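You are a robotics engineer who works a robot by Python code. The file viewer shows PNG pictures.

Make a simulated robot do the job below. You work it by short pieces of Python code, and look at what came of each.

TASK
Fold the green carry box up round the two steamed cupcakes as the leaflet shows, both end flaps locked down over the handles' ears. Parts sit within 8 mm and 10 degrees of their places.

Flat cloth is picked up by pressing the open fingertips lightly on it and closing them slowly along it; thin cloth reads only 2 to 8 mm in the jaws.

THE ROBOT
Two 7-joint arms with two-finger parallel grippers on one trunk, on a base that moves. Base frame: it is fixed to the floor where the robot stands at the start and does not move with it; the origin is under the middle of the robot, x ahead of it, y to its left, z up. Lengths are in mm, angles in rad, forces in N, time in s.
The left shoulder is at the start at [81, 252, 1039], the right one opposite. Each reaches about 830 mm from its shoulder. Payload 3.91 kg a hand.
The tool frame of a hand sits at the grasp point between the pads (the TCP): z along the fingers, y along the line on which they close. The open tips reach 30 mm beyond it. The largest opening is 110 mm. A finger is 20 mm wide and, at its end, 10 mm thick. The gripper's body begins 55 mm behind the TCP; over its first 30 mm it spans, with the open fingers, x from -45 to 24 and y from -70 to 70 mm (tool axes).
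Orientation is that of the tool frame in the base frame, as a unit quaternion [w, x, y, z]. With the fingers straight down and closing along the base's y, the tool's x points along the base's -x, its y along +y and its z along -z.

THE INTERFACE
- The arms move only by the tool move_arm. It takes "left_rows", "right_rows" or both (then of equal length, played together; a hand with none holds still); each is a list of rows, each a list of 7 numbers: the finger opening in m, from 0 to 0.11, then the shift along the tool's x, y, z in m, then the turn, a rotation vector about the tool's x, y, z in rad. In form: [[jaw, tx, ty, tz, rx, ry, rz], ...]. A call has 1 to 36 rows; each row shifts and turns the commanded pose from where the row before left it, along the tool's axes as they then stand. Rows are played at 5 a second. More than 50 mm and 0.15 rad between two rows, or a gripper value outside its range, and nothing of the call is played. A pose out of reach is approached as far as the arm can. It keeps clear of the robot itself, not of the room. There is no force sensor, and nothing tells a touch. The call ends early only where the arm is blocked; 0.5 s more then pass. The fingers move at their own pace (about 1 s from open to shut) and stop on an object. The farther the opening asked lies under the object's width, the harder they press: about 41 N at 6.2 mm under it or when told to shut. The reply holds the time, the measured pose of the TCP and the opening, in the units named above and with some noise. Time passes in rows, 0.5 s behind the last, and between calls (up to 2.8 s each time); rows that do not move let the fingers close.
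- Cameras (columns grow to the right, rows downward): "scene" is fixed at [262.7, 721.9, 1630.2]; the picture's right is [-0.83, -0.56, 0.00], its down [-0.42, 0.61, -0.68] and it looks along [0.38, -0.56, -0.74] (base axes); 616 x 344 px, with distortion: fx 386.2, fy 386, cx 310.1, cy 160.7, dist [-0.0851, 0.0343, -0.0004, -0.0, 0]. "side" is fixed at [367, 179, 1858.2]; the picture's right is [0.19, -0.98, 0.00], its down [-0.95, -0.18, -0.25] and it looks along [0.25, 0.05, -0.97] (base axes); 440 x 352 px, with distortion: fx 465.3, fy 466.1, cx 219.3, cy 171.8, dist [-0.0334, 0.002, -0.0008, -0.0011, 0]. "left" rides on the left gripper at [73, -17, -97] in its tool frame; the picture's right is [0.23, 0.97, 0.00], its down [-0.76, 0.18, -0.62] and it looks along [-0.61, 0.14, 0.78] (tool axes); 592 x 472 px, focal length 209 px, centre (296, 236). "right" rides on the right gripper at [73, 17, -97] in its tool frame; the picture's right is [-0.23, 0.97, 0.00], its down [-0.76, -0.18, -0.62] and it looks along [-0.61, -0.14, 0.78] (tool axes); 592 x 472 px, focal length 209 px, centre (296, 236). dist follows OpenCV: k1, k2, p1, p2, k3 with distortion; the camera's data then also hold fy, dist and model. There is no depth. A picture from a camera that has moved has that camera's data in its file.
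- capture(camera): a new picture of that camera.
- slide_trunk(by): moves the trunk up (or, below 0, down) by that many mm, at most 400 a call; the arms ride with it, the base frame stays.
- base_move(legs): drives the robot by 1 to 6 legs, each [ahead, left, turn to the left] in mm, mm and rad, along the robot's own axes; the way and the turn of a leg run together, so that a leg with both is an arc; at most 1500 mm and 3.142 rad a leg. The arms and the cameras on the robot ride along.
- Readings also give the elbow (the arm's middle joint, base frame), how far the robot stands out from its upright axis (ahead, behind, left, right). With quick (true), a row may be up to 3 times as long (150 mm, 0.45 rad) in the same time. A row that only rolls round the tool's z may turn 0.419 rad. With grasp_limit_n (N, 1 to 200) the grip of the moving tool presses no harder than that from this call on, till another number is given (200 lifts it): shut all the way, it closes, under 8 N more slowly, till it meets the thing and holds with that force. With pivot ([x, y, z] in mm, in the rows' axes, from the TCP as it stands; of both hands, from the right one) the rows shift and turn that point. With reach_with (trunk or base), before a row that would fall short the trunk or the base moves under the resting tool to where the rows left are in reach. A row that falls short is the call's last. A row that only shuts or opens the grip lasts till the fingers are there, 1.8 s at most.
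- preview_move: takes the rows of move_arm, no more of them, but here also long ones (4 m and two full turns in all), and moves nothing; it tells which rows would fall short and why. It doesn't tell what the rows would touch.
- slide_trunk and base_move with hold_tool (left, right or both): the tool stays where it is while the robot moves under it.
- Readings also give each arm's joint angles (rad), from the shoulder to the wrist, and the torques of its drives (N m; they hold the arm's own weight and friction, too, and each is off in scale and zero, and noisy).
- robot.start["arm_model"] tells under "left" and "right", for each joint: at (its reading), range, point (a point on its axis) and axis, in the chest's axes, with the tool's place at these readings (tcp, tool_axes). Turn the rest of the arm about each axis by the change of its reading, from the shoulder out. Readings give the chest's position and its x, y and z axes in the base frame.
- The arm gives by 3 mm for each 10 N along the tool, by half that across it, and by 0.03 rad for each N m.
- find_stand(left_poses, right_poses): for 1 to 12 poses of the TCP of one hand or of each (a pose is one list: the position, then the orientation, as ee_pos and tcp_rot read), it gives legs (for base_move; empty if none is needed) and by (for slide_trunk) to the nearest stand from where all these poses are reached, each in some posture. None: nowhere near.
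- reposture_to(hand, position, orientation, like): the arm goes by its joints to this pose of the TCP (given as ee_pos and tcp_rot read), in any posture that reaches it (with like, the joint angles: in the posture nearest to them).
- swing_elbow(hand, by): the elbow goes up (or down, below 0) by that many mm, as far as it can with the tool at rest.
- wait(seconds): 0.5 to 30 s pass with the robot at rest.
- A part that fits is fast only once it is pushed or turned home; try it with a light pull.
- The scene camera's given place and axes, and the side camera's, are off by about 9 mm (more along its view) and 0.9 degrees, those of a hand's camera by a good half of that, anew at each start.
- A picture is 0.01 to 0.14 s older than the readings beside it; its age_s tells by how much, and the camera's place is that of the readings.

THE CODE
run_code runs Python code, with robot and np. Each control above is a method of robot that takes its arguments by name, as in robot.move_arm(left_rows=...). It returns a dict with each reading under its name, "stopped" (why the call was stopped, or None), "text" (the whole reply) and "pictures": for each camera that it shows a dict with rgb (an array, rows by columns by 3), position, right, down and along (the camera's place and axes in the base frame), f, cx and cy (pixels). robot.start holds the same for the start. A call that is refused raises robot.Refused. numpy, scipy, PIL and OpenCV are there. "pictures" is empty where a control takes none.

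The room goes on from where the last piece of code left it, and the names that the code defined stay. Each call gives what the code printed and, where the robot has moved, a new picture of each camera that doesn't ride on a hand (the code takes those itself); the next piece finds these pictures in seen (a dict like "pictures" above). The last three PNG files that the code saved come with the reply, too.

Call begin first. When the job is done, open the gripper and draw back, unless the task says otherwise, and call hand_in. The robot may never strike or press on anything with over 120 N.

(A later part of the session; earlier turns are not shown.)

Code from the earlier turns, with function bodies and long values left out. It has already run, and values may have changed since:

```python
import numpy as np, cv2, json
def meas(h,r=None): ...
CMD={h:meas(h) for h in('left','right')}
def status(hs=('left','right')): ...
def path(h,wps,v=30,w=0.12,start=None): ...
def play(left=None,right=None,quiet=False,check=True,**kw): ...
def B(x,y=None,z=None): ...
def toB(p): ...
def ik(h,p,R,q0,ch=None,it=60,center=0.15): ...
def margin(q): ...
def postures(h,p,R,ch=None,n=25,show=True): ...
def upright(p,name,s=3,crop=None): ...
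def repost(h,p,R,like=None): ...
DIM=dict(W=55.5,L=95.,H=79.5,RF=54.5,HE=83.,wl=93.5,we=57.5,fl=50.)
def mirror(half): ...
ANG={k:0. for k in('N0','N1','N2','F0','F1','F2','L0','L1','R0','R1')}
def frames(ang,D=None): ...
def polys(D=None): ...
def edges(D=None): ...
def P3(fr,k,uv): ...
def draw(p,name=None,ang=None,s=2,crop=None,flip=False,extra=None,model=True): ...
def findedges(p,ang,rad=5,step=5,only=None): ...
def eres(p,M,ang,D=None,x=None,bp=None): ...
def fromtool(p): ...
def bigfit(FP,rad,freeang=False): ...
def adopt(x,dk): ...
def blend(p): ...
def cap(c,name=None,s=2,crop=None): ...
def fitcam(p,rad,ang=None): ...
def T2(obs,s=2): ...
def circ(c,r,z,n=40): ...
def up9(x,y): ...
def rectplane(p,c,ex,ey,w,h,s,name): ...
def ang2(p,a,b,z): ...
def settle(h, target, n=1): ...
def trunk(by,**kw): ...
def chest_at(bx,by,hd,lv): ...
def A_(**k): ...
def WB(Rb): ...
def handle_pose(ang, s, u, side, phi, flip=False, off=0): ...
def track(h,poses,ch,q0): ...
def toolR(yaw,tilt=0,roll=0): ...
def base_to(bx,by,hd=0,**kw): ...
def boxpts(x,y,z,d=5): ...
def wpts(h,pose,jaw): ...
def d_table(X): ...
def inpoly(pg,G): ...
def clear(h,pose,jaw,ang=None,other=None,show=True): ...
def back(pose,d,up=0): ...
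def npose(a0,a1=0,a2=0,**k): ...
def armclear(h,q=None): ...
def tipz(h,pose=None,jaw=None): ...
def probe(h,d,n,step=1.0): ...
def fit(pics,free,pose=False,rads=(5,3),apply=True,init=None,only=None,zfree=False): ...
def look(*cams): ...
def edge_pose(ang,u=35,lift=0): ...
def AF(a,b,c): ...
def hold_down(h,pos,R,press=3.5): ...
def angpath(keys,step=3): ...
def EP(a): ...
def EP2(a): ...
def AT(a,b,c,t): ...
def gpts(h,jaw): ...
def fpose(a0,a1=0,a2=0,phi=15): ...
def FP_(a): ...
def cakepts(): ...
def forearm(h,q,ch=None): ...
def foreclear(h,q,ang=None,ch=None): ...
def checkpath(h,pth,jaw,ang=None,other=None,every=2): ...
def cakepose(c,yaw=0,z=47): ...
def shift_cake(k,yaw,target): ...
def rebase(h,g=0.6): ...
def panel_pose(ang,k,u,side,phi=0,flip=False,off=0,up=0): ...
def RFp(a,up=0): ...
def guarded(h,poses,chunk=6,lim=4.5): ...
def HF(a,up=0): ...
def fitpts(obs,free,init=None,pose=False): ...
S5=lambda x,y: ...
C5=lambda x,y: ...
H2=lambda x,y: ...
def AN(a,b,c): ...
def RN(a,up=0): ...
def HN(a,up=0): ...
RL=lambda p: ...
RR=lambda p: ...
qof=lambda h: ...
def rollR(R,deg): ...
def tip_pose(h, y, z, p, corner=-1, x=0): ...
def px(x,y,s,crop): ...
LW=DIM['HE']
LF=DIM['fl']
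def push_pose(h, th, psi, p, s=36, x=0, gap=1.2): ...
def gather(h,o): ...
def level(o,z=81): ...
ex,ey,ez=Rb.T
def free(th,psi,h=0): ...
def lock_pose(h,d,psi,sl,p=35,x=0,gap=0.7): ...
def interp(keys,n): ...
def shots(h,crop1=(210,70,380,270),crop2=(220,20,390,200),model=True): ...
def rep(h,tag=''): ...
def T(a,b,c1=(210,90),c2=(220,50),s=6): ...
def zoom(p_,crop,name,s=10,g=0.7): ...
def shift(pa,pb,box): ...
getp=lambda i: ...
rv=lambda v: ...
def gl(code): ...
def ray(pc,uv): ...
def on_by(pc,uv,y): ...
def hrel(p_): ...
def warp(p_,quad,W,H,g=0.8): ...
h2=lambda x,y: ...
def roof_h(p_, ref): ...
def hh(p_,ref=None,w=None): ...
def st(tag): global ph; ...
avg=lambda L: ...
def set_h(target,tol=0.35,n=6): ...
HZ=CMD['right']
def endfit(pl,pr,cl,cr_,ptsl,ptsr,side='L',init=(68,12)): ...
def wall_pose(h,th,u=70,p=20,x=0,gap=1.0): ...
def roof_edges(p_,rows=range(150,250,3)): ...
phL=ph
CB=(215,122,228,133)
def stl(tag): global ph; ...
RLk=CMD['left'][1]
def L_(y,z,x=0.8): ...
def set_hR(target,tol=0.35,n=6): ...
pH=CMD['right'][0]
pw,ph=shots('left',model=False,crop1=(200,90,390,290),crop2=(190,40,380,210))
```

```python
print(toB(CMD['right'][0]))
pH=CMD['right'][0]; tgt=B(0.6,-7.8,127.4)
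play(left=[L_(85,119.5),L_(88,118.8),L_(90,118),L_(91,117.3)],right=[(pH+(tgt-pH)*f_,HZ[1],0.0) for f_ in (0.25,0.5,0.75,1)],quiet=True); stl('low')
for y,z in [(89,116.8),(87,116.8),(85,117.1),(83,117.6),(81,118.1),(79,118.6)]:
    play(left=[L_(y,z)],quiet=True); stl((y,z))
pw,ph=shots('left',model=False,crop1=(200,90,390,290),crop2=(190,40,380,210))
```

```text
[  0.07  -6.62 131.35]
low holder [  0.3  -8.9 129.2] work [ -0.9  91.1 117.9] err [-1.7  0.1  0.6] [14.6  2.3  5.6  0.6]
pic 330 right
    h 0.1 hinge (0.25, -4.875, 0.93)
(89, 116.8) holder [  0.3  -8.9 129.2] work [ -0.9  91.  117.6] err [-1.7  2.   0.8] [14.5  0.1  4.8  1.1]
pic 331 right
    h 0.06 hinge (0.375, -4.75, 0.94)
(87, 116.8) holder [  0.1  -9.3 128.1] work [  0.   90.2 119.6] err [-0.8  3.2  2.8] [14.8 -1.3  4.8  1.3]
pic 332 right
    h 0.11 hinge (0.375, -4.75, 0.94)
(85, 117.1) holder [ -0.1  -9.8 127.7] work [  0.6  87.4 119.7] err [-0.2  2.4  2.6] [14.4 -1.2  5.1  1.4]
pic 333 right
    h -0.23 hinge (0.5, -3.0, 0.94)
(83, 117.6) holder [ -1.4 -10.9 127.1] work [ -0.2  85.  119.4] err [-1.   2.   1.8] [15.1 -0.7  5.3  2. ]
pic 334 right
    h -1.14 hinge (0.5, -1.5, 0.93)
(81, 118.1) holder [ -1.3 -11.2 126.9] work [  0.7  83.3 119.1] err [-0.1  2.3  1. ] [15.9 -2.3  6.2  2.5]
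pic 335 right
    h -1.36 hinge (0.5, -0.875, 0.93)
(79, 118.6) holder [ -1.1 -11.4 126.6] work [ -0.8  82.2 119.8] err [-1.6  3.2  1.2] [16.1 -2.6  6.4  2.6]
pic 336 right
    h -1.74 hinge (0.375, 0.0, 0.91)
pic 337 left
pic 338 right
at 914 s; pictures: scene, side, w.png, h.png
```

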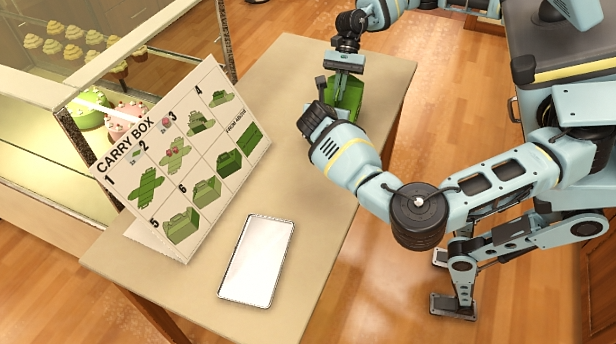

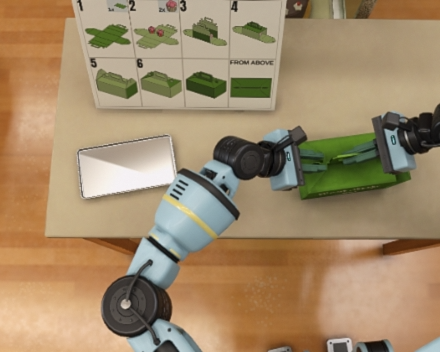

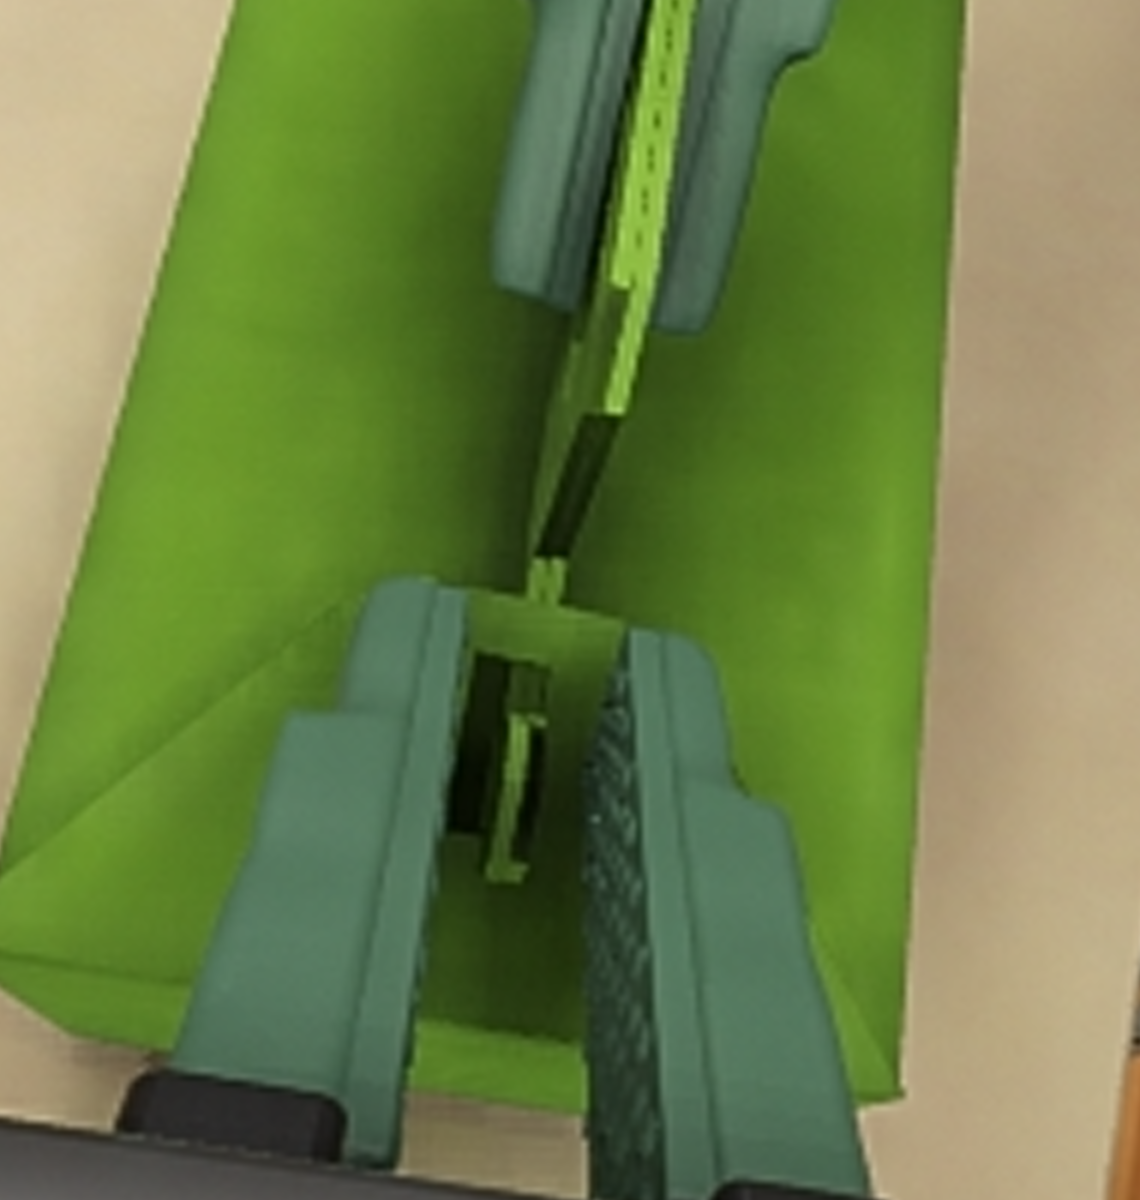

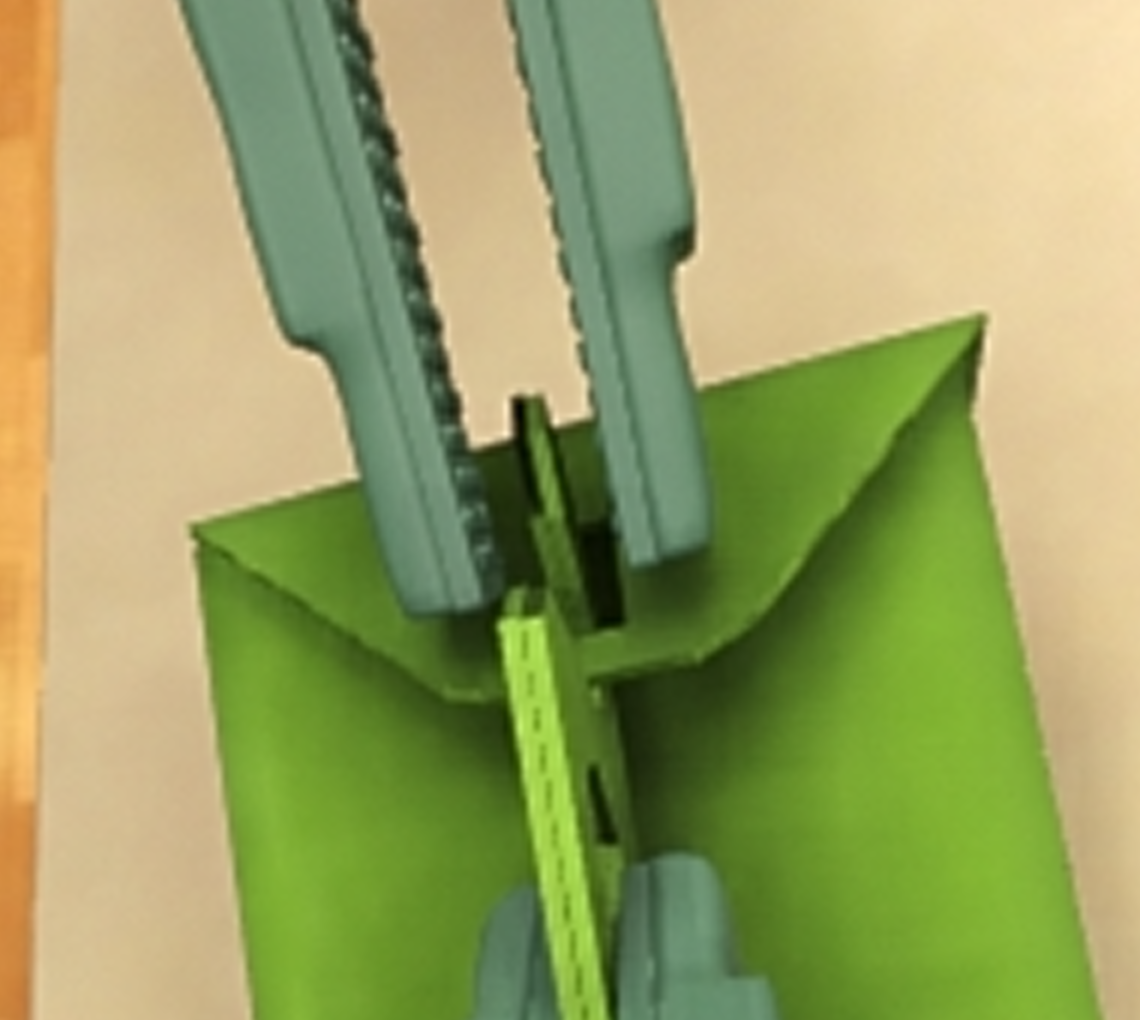

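```python
pH=CMD['right'][0]
play(left=[L_(77,119)],right=[(pH-ez*0.5,HZ[1],0.0)],quiet=True); stl('in')
play(left=[L_(76.5,121),L_(77,123),L_(78,125),L_(79,128),L_(80,133)],quiet=True); stl('off')
play(left=path('left',[(B(0.8,95,150),RL(35),0.02),(B(0.8,150,160),RL(30),0.02)],v=12))
stl('clear')
pw,ph=shots('left',model=False,crop1=(200,30,390,230),crop2=(190,40,380,210))
```

```text
in holder [ -0.  -11.3 127. ] work [ -0.1  81.  121.1] err [-0.9  4.   2.1] [15.5 -3.   6.   2.3]
pic 339 right
    h -1.92 hinge (0.125, 0.5, 0.91)
off holder [  0.9  -9.2 127.2] work [  1.2  80.8 133.4] err [0.4 0.8 0.4] [17.9  0.7  8.1  1.6]
pic 340 right
    h -1.84 hinge (0.125, 0.5, 0.92)
left: pos [629.7 113.6 980.1] err [-1.17  0.65 -0.49] ang [ 0.38 -0.08  0.26] open 19.9 q [ 1.72  0.81 -1.25  1.52  2.25 -1.06  2.  ] elbow [ 277.4  337.4 1061.4]
clear holder [  0.9  -9.2 127.2] work [ -0.1 151.  159.5] err [-0.9  1.  -0.5] [17.1  1.2  8.3  1.4]
pic 341 right
    h -2.02 hinge (0.125, 0.625, 0.93)
pic 342 left
pic 343 right
at 918 s; pictures: scene, side, w.png, h.png
```

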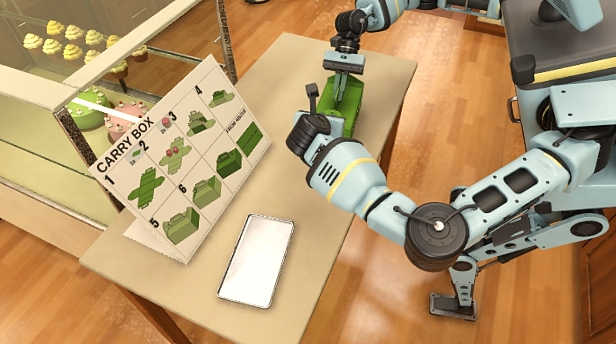

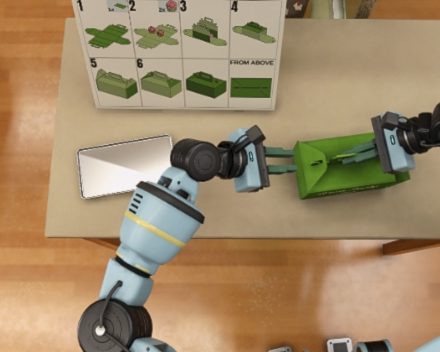

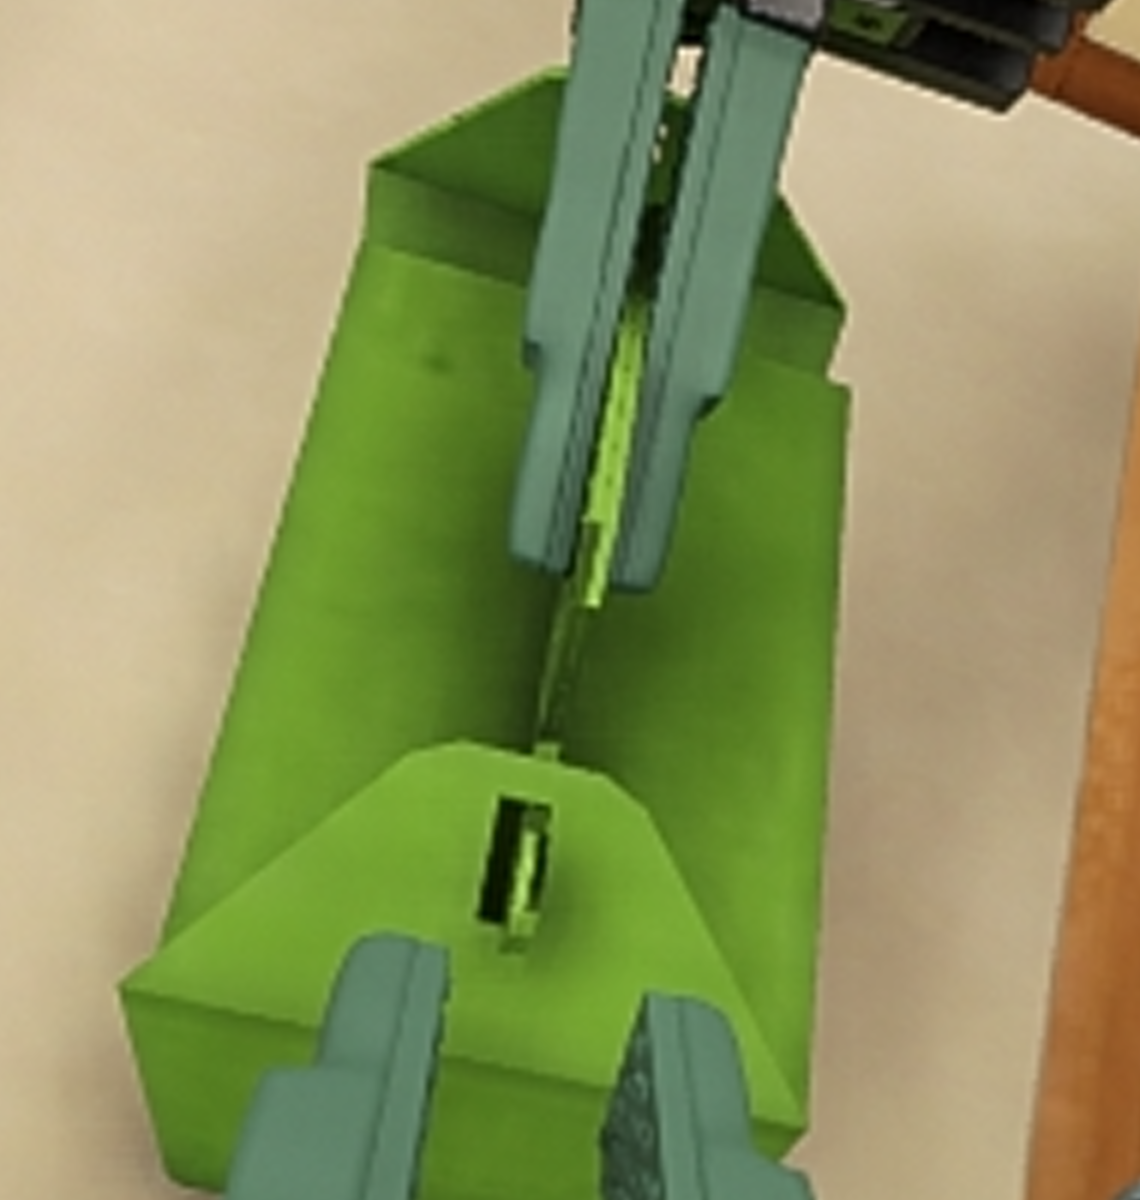

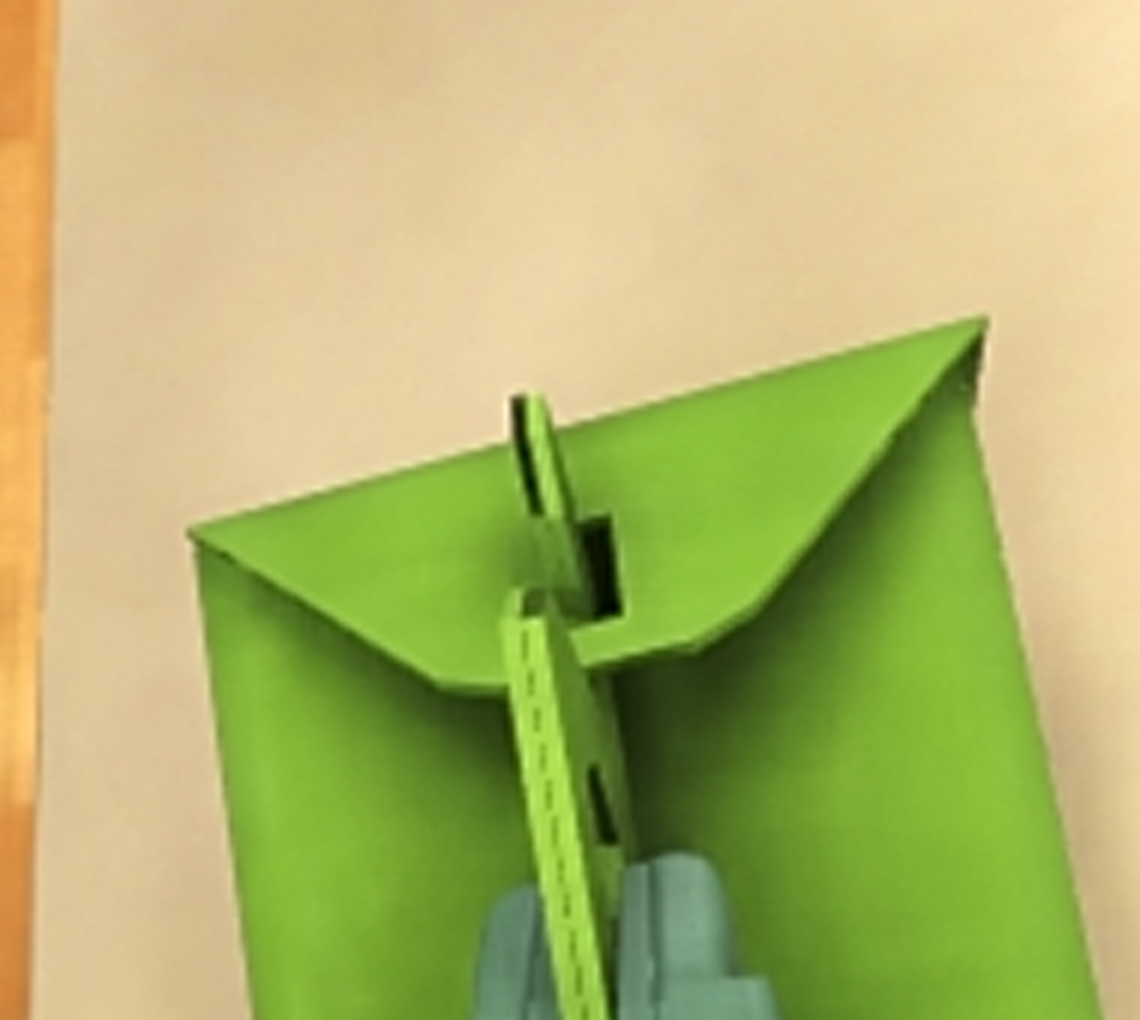

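```python
import inspect
status()
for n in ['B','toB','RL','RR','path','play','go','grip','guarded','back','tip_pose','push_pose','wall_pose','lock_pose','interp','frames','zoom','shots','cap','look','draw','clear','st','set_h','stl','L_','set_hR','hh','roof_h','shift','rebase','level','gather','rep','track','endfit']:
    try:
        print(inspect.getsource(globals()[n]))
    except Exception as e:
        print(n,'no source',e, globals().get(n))
```

```text
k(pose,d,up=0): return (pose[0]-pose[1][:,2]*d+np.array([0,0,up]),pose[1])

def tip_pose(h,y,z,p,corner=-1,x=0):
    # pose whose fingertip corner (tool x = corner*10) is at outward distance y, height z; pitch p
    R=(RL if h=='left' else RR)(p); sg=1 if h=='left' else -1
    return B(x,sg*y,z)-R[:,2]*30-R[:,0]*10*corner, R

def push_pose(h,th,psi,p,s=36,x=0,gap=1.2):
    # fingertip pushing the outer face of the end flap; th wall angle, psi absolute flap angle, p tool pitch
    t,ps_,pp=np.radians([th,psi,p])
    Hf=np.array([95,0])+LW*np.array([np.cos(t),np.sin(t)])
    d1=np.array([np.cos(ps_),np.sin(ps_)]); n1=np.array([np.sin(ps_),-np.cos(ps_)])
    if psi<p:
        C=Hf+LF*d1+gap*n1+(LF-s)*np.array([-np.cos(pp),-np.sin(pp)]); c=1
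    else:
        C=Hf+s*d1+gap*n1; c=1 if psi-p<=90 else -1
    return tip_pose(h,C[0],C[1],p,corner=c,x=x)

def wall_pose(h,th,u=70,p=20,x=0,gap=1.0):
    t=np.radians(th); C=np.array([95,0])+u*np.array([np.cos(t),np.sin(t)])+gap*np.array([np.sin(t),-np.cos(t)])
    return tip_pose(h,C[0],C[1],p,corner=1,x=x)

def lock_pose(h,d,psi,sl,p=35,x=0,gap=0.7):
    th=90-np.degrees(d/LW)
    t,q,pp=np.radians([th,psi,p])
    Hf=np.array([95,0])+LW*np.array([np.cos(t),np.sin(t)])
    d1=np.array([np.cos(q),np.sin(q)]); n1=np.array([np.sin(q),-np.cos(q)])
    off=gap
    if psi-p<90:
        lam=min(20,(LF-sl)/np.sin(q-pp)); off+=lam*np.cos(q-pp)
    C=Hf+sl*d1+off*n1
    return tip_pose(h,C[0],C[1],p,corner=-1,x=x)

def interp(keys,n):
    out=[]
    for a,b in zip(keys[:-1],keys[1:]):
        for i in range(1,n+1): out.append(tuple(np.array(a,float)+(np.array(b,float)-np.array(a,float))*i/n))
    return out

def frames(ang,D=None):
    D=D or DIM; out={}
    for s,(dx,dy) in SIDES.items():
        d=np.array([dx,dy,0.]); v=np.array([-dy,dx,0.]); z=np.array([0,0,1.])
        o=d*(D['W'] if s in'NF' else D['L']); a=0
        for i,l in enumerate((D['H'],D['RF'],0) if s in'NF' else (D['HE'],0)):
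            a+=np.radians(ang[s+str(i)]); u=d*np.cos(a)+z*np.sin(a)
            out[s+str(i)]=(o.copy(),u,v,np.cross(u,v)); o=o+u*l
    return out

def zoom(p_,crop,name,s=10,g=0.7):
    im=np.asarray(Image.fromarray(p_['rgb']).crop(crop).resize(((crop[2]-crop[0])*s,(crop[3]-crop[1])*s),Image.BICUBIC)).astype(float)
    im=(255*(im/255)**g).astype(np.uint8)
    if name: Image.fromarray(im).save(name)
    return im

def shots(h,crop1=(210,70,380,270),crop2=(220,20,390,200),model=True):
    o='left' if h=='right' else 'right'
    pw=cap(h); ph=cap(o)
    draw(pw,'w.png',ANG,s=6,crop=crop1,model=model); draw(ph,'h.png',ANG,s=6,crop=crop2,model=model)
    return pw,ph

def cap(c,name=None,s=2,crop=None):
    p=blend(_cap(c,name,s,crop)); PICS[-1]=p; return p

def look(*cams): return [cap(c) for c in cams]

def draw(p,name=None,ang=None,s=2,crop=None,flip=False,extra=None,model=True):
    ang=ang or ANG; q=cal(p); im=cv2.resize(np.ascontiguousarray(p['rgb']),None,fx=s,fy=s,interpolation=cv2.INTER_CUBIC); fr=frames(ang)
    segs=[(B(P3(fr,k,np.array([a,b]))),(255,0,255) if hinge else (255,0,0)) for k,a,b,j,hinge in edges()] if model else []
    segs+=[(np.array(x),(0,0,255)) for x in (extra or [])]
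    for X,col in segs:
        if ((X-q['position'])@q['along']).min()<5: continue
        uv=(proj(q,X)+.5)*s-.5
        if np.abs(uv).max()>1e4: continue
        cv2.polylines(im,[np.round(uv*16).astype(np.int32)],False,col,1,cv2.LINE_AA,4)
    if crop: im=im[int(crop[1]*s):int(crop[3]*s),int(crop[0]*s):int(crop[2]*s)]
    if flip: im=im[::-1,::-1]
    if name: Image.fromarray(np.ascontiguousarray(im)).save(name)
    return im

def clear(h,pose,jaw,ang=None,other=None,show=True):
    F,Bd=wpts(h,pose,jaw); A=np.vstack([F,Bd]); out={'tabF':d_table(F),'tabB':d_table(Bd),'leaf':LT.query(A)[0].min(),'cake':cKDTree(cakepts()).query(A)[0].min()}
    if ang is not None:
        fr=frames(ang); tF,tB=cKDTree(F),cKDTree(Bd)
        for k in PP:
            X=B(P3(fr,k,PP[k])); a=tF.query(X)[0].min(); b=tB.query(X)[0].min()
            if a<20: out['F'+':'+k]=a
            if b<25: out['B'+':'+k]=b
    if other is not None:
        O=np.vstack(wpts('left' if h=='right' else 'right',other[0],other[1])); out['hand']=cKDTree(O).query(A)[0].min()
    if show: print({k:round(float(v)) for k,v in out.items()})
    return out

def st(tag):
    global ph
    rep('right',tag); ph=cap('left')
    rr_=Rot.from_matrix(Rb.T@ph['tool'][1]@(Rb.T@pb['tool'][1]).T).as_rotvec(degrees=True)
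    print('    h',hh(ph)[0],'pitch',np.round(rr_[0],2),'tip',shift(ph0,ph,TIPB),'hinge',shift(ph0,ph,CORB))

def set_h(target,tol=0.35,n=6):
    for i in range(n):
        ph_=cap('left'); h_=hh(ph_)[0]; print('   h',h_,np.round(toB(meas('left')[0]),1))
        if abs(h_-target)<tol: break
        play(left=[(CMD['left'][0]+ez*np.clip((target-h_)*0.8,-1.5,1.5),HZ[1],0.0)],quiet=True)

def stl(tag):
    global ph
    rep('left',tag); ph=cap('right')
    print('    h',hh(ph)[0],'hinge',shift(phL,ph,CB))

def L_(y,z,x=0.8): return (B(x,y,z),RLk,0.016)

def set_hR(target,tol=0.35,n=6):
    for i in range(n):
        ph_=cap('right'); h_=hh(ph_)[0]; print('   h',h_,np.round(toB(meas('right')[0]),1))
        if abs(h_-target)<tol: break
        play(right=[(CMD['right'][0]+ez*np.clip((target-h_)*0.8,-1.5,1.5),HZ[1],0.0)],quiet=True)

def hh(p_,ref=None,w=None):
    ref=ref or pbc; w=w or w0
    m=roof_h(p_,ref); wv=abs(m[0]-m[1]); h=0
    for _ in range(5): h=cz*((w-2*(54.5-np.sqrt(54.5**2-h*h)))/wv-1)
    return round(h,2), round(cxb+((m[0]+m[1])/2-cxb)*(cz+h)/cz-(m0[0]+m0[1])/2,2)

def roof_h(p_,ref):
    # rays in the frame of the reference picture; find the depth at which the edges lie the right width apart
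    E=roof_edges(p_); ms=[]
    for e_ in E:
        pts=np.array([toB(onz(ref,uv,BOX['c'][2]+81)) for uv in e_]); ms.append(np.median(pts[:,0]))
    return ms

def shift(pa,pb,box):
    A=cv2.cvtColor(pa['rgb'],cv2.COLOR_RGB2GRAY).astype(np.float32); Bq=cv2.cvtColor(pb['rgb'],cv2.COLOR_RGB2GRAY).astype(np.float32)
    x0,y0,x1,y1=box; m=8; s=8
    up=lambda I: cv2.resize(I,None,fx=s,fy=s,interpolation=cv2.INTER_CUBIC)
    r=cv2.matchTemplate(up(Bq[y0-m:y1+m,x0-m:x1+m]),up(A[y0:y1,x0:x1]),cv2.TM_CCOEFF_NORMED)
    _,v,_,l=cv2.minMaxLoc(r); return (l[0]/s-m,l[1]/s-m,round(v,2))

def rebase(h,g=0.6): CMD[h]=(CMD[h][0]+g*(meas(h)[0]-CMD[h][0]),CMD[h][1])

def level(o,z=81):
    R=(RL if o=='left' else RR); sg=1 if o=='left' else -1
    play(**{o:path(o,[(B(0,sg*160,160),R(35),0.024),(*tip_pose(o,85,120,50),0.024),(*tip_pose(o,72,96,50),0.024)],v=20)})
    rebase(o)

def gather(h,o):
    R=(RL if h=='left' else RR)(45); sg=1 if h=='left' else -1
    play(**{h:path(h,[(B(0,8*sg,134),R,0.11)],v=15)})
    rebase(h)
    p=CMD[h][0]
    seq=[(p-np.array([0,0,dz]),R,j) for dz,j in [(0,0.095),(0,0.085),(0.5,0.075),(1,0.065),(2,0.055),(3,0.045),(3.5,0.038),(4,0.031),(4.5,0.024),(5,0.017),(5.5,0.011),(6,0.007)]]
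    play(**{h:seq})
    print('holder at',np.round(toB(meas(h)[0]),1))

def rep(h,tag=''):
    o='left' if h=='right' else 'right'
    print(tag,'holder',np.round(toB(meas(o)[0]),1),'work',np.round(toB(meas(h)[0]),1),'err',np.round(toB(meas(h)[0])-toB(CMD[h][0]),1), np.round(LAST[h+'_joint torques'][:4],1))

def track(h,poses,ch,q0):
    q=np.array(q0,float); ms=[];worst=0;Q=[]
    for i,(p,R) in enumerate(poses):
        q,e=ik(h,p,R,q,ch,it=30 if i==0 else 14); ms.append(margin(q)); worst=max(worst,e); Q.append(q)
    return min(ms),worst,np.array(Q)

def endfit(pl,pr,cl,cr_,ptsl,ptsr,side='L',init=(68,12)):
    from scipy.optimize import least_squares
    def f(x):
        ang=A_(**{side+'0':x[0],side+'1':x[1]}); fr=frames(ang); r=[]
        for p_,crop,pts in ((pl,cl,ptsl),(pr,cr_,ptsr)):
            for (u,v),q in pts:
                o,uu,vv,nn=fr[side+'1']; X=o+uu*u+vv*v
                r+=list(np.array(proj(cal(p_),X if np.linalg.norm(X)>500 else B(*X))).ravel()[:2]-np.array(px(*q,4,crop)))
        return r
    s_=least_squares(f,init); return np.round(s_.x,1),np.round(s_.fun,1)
at 918 s; pictures: none, as the robot has not moved
```

```python
status()
print(ANG,DIM,LW,LF)
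pl=cap('left');pr=cap('right');ps=cap('side');pc=cap('scene')
draw(pl,'a.png',s=2,model=False);draw(pr,'b.png',s=2,model=False);draw(pc,'c.png',s=3,model=False)
```

```text
left: pos [629.7 113.6 980.1] err [-1.17  0.65 -0.49] ang [ 0.38 -0.08  0.26] open 19.9 q [ 1.72  0.81 -1.25  1.52  2.25 -1.06  2.  ] elbow [ 277.4  337.4 1061.4]
right: pos [682.  -37.8 947.8] err [ 0.72 -1.21  0.31] ang [ 0.01 -0.02  0.06] open 3.8 q [ 1.92  0.51 -1.53  1.49 -1.18  0.91 -0.76] elbow [ 619.7 -453.7 1092.7]
{'N0': 90, 'N1': 87.5, 'N2': -87.5, 'F0': 90, 'F1': 87.5, 'F2': -87.5, 'L0': 72, 'L1': 12, 'R0': 88.5, 'R1': 67} {'W': 55.5, 'L': 95.0, 'H': np.float64(81.00823883795847), 'RF': 54.5, 'HE': np.float64(83.66180231826051), 'wl': np.float64(94.51988778648985), 'we': np.float64(58.18957654699184), 'fl': np.float64(50.505528942676705)} 83.66180231826051 50.505528942676705
pic 344 left
pic 345 right
pic 346 side
pic 347 scene
at 918 s; pictures: a.png, b.png, c.png
```

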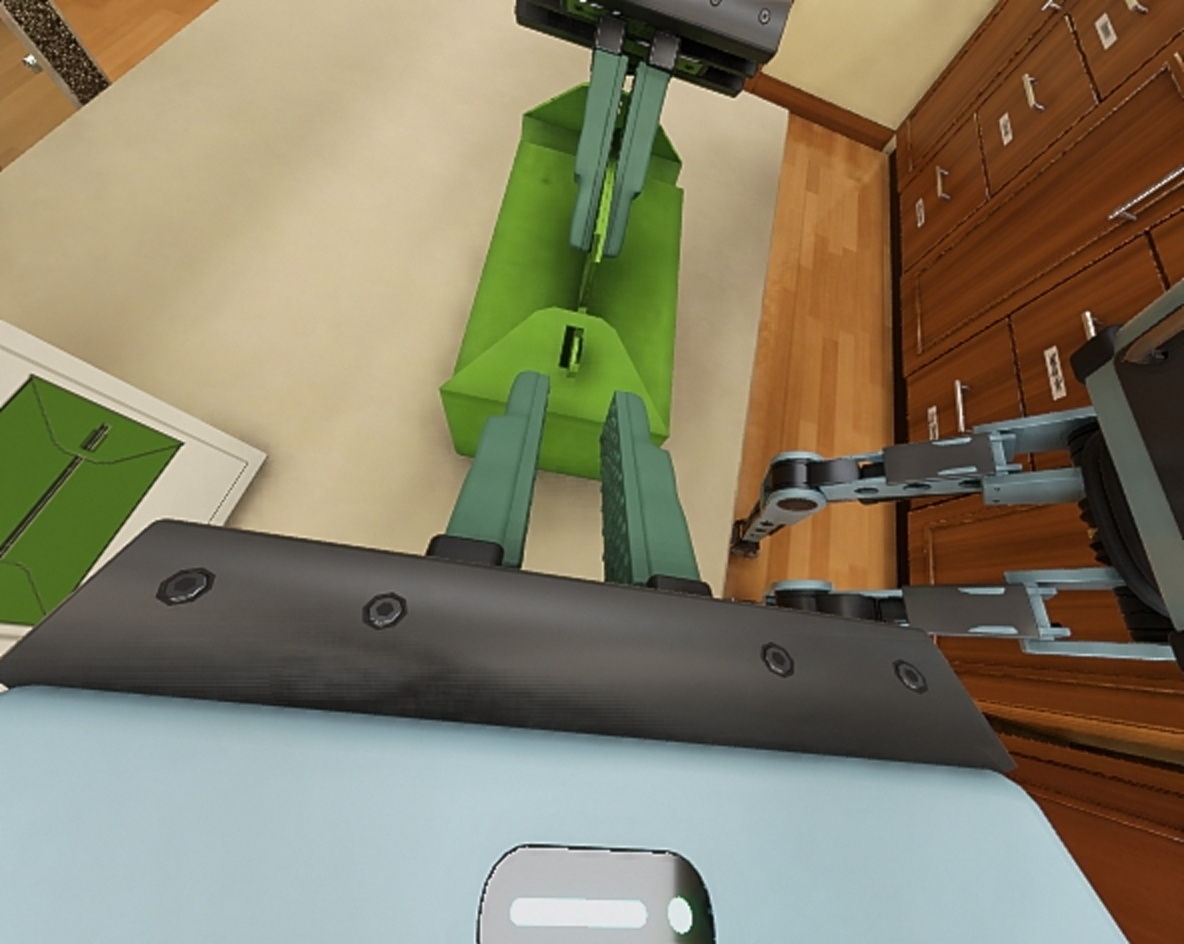

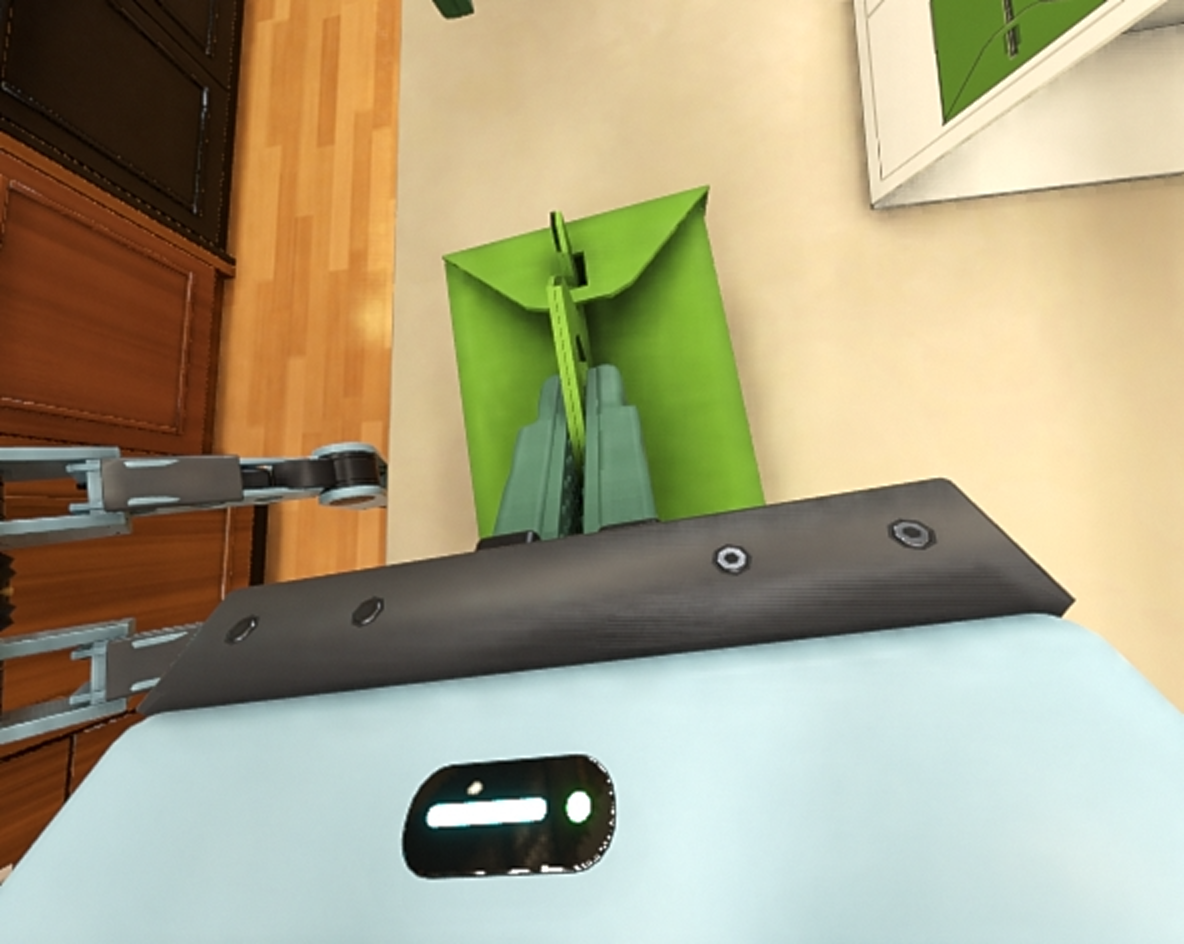

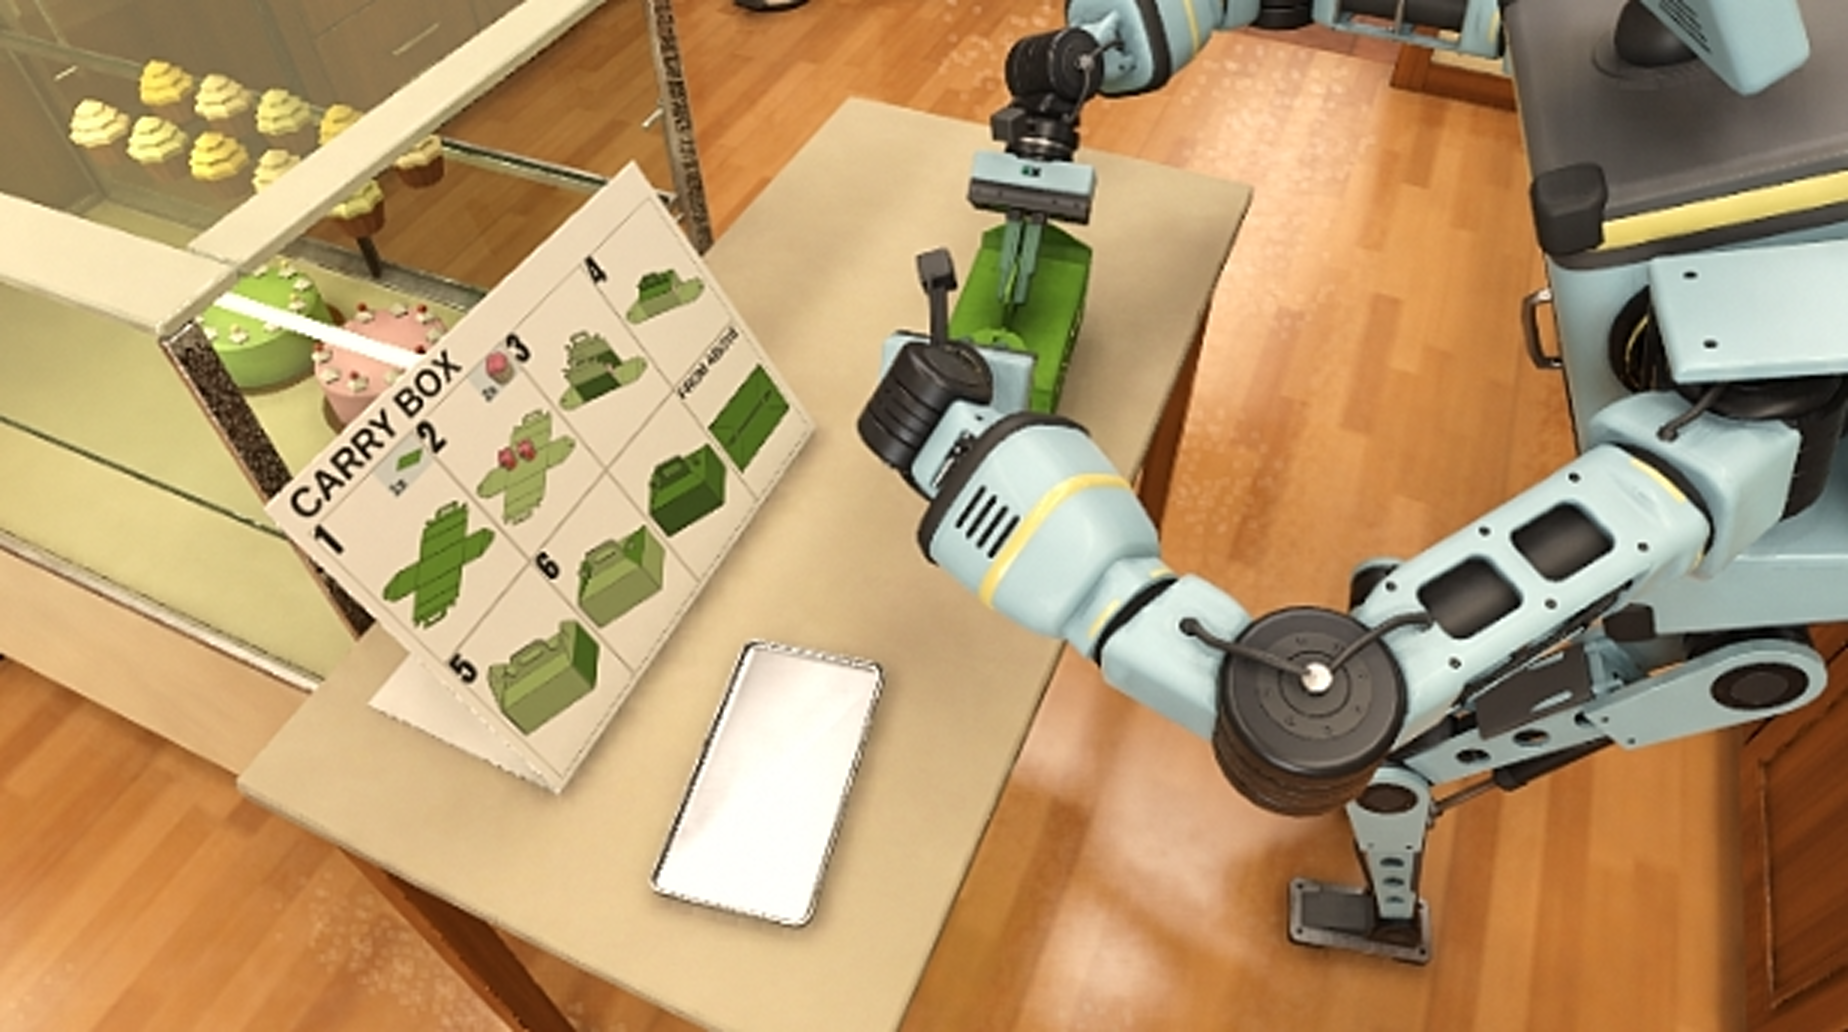

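```python
ANG.update(L0=90,L1=68,R0=67,R1=57)
draw(pl,'a.png',ANG,s=6,crop=(200,20,380,250));draw(pr,'b.png',ANG,s=6,crop=(200,70,400,290));draw(ps,'c.png',ANG,s=4,model=True)
```

```text
at 918 s; pictures: a.png, b.png, c.png
```

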